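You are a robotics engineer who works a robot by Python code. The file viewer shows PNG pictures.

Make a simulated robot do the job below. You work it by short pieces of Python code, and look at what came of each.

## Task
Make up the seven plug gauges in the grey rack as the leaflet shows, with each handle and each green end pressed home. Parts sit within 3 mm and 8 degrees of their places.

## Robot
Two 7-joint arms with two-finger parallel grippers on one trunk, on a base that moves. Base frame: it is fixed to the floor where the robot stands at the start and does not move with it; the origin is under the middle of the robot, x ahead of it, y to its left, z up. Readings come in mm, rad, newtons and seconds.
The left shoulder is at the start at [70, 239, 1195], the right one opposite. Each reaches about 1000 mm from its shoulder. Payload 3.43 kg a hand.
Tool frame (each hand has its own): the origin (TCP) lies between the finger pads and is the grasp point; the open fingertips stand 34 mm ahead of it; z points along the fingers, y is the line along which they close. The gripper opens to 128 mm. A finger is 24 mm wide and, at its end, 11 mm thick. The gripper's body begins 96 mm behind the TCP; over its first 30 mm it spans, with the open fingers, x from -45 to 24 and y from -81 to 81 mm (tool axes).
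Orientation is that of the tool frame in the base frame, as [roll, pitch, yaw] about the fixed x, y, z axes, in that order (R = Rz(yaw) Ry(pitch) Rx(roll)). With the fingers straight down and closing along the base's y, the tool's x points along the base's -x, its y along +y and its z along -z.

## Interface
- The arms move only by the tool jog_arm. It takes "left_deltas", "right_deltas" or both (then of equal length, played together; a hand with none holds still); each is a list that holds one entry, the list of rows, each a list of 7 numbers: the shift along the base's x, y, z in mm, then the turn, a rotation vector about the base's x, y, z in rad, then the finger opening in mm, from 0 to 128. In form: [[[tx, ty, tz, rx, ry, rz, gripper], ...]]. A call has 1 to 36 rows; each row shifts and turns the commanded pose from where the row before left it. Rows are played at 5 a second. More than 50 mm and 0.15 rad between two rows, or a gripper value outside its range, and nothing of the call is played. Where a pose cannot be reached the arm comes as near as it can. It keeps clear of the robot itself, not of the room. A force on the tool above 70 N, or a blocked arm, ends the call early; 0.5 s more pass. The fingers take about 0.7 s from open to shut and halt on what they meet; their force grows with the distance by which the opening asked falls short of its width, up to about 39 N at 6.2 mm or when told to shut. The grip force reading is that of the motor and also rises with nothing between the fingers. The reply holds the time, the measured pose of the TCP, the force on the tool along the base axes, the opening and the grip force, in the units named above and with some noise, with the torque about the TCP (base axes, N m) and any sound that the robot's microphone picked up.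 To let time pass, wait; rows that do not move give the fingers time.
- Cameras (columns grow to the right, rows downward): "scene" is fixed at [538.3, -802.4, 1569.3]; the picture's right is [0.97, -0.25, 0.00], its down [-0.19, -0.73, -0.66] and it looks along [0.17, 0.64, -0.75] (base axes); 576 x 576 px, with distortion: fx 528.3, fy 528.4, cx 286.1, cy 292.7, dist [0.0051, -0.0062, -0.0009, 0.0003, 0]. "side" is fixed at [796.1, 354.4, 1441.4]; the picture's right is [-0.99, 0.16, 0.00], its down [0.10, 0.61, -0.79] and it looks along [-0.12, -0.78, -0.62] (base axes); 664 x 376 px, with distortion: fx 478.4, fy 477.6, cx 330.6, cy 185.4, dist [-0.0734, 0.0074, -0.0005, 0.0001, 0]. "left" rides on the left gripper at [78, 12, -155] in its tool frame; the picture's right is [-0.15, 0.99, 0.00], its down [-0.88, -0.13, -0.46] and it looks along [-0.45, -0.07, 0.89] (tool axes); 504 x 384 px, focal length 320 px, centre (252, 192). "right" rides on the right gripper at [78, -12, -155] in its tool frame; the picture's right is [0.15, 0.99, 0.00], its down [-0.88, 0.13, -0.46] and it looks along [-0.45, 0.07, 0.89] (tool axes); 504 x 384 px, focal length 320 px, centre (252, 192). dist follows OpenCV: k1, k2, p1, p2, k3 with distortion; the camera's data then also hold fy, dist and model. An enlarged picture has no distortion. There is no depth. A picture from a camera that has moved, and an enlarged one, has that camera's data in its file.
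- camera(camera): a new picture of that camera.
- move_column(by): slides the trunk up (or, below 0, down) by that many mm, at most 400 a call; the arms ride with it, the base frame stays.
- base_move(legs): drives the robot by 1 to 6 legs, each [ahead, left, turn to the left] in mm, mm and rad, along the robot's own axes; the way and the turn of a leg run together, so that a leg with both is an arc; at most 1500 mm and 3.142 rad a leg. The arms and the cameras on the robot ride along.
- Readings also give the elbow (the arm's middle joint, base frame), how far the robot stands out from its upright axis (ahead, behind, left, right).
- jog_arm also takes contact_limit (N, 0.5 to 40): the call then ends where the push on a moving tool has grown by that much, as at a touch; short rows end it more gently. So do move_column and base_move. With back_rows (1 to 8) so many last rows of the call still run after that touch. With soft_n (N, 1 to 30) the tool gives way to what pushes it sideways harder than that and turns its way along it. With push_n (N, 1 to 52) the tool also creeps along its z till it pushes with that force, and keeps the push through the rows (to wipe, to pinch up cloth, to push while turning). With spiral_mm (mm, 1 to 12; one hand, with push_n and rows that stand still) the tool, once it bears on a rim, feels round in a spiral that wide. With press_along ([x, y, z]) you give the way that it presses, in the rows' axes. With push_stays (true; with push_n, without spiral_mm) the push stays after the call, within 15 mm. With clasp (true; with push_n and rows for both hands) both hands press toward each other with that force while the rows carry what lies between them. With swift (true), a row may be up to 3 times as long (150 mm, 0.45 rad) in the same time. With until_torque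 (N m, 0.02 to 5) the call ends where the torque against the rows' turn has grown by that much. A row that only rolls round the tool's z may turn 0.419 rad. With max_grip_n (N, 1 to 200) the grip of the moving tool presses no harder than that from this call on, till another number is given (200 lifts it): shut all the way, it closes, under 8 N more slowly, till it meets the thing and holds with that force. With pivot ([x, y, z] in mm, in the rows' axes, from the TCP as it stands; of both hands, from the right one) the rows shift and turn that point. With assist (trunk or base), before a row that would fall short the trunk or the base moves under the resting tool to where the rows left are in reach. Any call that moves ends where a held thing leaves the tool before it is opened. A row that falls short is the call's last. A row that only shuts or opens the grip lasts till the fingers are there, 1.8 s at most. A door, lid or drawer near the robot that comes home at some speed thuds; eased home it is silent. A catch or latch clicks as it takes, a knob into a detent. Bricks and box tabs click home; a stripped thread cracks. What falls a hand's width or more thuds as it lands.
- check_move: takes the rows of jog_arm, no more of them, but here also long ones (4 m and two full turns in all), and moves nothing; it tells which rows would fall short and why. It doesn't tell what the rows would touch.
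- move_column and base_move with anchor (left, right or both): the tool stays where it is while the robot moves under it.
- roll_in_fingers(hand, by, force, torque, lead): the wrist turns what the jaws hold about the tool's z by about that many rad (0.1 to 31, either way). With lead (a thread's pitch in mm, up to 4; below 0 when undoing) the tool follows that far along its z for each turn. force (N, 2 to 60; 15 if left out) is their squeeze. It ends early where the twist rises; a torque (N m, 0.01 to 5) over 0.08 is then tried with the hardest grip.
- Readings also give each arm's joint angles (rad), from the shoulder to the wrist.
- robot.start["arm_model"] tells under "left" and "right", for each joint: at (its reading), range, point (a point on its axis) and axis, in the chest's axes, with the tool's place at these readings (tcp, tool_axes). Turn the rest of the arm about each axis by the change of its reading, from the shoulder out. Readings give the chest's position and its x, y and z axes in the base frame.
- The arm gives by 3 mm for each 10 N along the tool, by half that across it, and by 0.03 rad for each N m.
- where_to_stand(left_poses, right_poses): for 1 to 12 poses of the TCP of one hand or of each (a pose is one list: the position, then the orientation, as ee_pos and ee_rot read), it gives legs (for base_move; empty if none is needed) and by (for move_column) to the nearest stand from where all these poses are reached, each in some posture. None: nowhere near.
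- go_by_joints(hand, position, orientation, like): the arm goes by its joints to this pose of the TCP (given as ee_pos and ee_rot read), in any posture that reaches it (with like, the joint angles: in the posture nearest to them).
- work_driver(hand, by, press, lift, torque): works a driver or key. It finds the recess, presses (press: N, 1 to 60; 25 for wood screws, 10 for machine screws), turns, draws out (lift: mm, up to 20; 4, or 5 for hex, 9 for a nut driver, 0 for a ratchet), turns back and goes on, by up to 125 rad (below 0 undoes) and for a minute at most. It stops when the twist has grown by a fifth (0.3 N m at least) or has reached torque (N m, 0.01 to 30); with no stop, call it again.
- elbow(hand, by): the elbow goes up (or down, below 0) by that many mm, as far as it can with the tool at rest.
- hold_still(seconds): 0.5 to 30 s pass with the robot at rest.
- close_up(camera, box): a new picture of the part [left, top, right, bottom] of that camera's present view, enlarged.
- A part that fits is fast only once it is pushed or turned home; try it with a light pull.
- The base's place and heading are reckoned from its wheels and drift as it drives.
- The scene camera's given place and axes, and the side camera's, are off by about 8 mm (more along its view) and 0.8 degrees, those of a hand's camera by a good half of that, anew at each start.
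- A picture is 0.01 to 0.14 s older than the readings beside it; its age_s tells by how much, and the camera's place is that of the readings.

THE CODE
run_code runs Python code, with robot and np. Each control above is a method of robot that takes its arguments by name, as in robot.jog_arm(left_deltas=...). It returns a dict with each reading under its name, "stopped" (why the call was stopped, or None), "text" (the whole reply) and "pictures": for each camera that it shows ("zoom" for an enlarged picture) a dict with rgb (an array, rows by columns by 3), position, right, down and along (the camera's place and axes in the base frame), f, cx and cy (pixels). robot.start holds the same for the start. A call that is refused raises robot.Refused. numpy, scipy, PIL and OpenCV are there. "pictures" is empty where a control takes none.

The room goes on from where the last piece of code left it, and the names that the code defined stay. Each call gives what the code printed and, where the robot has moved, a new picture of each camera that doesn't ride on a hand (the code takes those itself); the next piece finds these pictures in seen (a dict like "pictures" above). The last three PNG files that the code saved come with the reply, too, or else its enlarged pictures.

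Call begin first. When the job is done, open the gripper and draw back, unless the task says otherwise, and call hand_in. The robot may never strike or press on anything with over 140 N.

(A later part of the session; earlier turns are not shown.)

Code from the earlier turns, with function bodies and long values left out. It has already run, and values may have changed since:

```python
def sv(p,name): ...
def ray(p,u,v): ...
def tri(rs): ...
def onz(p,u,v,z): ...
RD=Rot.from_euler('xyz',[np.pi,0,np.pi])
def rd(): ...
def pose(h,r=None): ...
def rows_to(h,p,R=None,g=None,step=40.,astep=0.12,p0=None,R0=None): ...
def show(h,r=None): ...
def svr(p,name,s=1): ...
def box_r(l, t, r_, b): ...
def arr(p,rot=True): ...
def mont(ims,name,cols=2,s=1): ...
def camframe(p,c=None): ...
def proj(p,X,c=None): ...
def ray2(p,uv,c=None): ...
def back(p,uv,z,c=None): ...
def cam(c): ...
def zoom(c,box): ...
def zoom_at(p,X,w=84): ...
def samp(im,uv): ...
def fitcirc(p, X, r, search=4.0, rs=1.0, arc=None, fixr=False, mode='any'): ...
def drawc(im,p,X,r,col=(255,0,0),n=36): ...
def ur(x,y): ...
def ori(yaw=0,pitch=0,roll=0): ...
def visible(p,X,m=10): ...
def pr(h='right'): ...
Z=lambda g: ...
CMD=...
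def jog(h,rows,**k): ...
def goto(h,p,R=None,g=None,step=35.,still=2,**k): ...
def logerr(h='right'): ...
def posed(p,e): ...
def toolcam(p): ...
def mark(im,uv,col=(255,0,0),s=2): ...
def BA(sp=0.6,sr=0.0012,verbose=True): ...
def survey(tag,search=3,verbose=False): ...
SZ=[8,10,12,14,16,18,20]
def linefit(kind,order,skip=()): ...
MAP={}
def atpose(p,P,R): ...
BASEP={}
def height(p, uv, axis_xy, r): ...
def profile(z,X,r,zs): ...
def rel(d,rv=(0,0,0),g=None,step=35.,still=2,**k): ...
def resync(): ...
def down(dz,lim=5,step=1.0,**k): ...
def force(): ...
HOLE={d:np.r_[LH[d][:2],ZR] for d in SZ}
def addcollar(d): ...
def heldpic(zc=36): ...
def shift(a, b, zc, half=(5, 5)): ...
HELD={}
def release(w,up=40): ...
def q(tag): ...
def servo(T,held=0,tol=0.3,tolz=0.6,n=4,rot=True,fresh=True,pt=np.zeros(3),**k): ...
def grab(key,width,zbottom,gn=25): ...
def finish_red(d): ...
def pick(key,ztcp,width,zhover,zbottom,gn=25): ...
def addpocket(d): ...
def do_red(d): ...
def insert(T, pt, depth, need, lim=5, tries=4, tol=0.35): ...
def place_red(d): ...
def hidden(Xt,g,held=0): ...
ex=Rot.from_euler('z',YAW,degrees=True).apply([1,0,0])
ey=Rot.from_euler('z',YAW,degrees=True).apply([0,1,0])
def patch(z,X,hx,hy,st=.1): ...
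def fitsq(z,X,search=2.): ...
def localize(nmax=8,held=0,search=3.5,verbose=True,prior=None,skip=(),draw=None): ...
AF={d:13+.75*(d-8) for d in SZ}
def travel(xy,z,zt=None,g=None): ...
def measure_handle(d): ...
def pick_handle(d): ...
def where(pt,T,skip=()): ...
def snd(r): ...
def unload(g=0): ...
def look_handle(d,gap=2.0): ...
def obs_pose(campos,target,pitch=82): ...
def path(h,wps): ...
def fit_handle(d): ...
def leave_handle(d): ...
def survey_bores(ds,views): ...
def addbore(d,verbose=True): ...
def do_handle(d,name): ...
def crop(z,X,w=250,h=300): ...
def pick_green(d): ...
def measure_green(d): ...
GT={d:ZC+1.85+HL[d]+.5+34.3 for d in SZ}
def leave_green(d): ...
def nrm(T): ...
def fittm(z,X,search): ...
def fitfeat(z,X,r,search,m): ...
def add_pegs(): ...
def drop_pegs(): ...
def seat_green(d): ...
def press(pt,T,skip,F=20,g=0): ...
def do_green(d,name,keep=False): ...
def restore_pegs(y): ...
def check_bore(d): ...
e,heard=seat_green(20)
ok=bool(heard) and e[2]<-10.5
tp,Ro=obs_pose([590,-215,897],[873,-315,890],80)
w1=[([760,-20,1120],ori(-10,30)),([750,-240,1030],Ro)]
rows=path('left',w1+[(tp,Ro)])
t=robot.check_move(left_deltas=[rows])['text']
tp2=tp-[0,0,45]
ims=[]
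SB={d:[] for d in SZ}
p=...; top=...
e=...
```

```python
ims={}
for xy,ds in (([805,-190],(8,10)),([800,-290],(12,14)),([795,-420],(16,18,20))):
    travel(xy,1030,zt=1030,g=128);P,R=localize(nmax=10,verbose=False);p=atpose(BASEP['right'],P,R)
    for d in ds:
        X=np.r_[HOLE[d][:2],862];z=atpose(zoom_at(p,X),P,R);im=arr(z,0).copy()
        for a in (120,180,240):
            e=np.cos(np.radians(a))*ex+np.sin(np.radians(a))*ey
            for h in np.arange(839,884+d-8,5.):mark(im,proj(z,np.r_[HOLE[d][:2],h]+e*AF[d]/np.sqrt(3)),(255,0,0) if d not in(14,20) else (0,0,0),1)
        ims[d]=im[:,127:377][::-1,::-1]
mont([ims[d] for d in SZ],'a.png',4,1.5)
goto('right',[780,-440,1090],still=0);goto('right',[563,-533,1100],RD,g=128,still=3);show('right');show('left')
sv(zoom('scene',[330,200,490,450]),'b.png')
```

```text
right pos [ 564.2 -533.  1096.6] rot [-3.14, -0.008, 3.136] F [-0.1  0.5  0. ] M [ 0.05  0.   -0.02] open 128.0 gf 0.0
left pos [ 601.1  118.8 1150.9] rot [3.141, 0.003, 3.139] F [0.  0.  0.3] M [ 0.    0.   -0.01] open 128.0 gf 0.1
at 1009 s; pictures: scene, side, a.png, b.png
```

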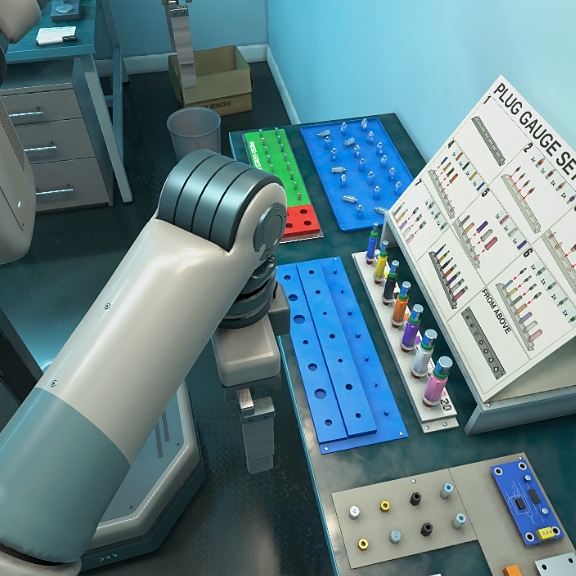

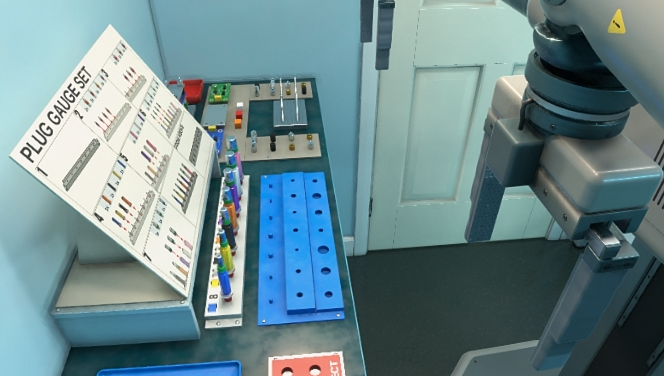

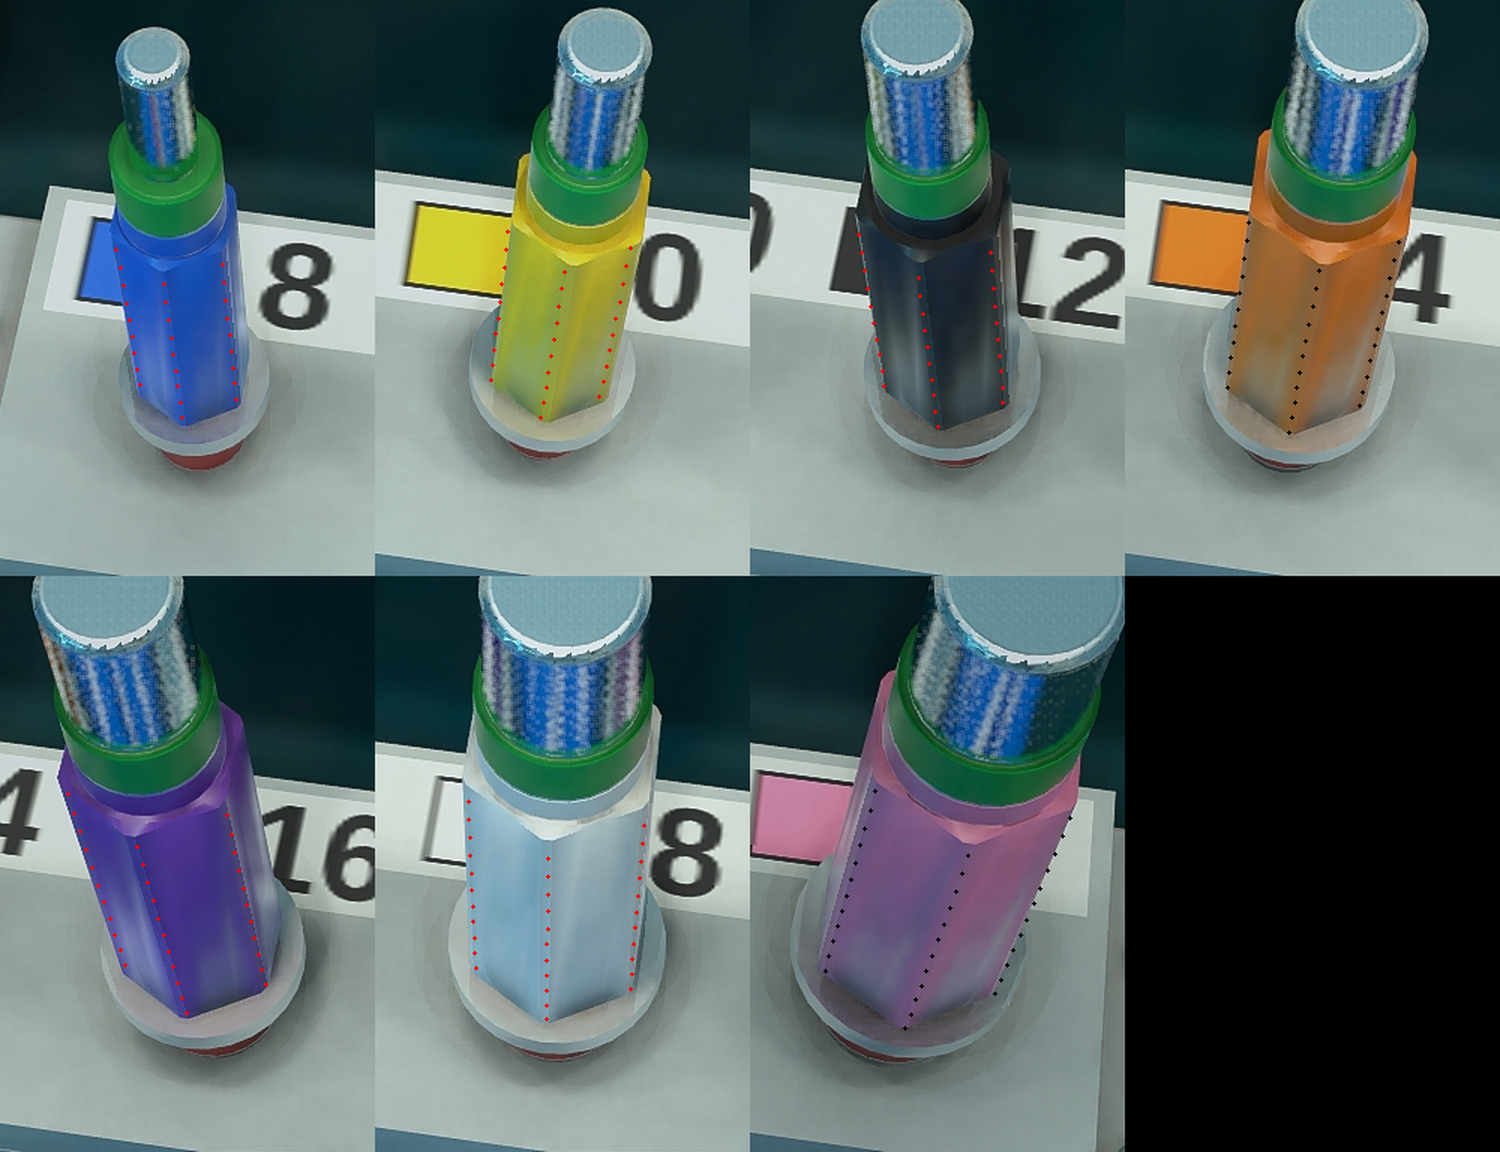

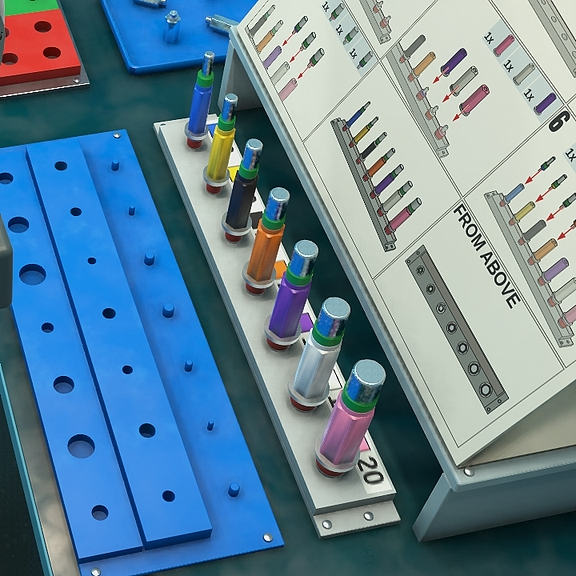

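Request:
hand_in()

```text
Handed in.
```

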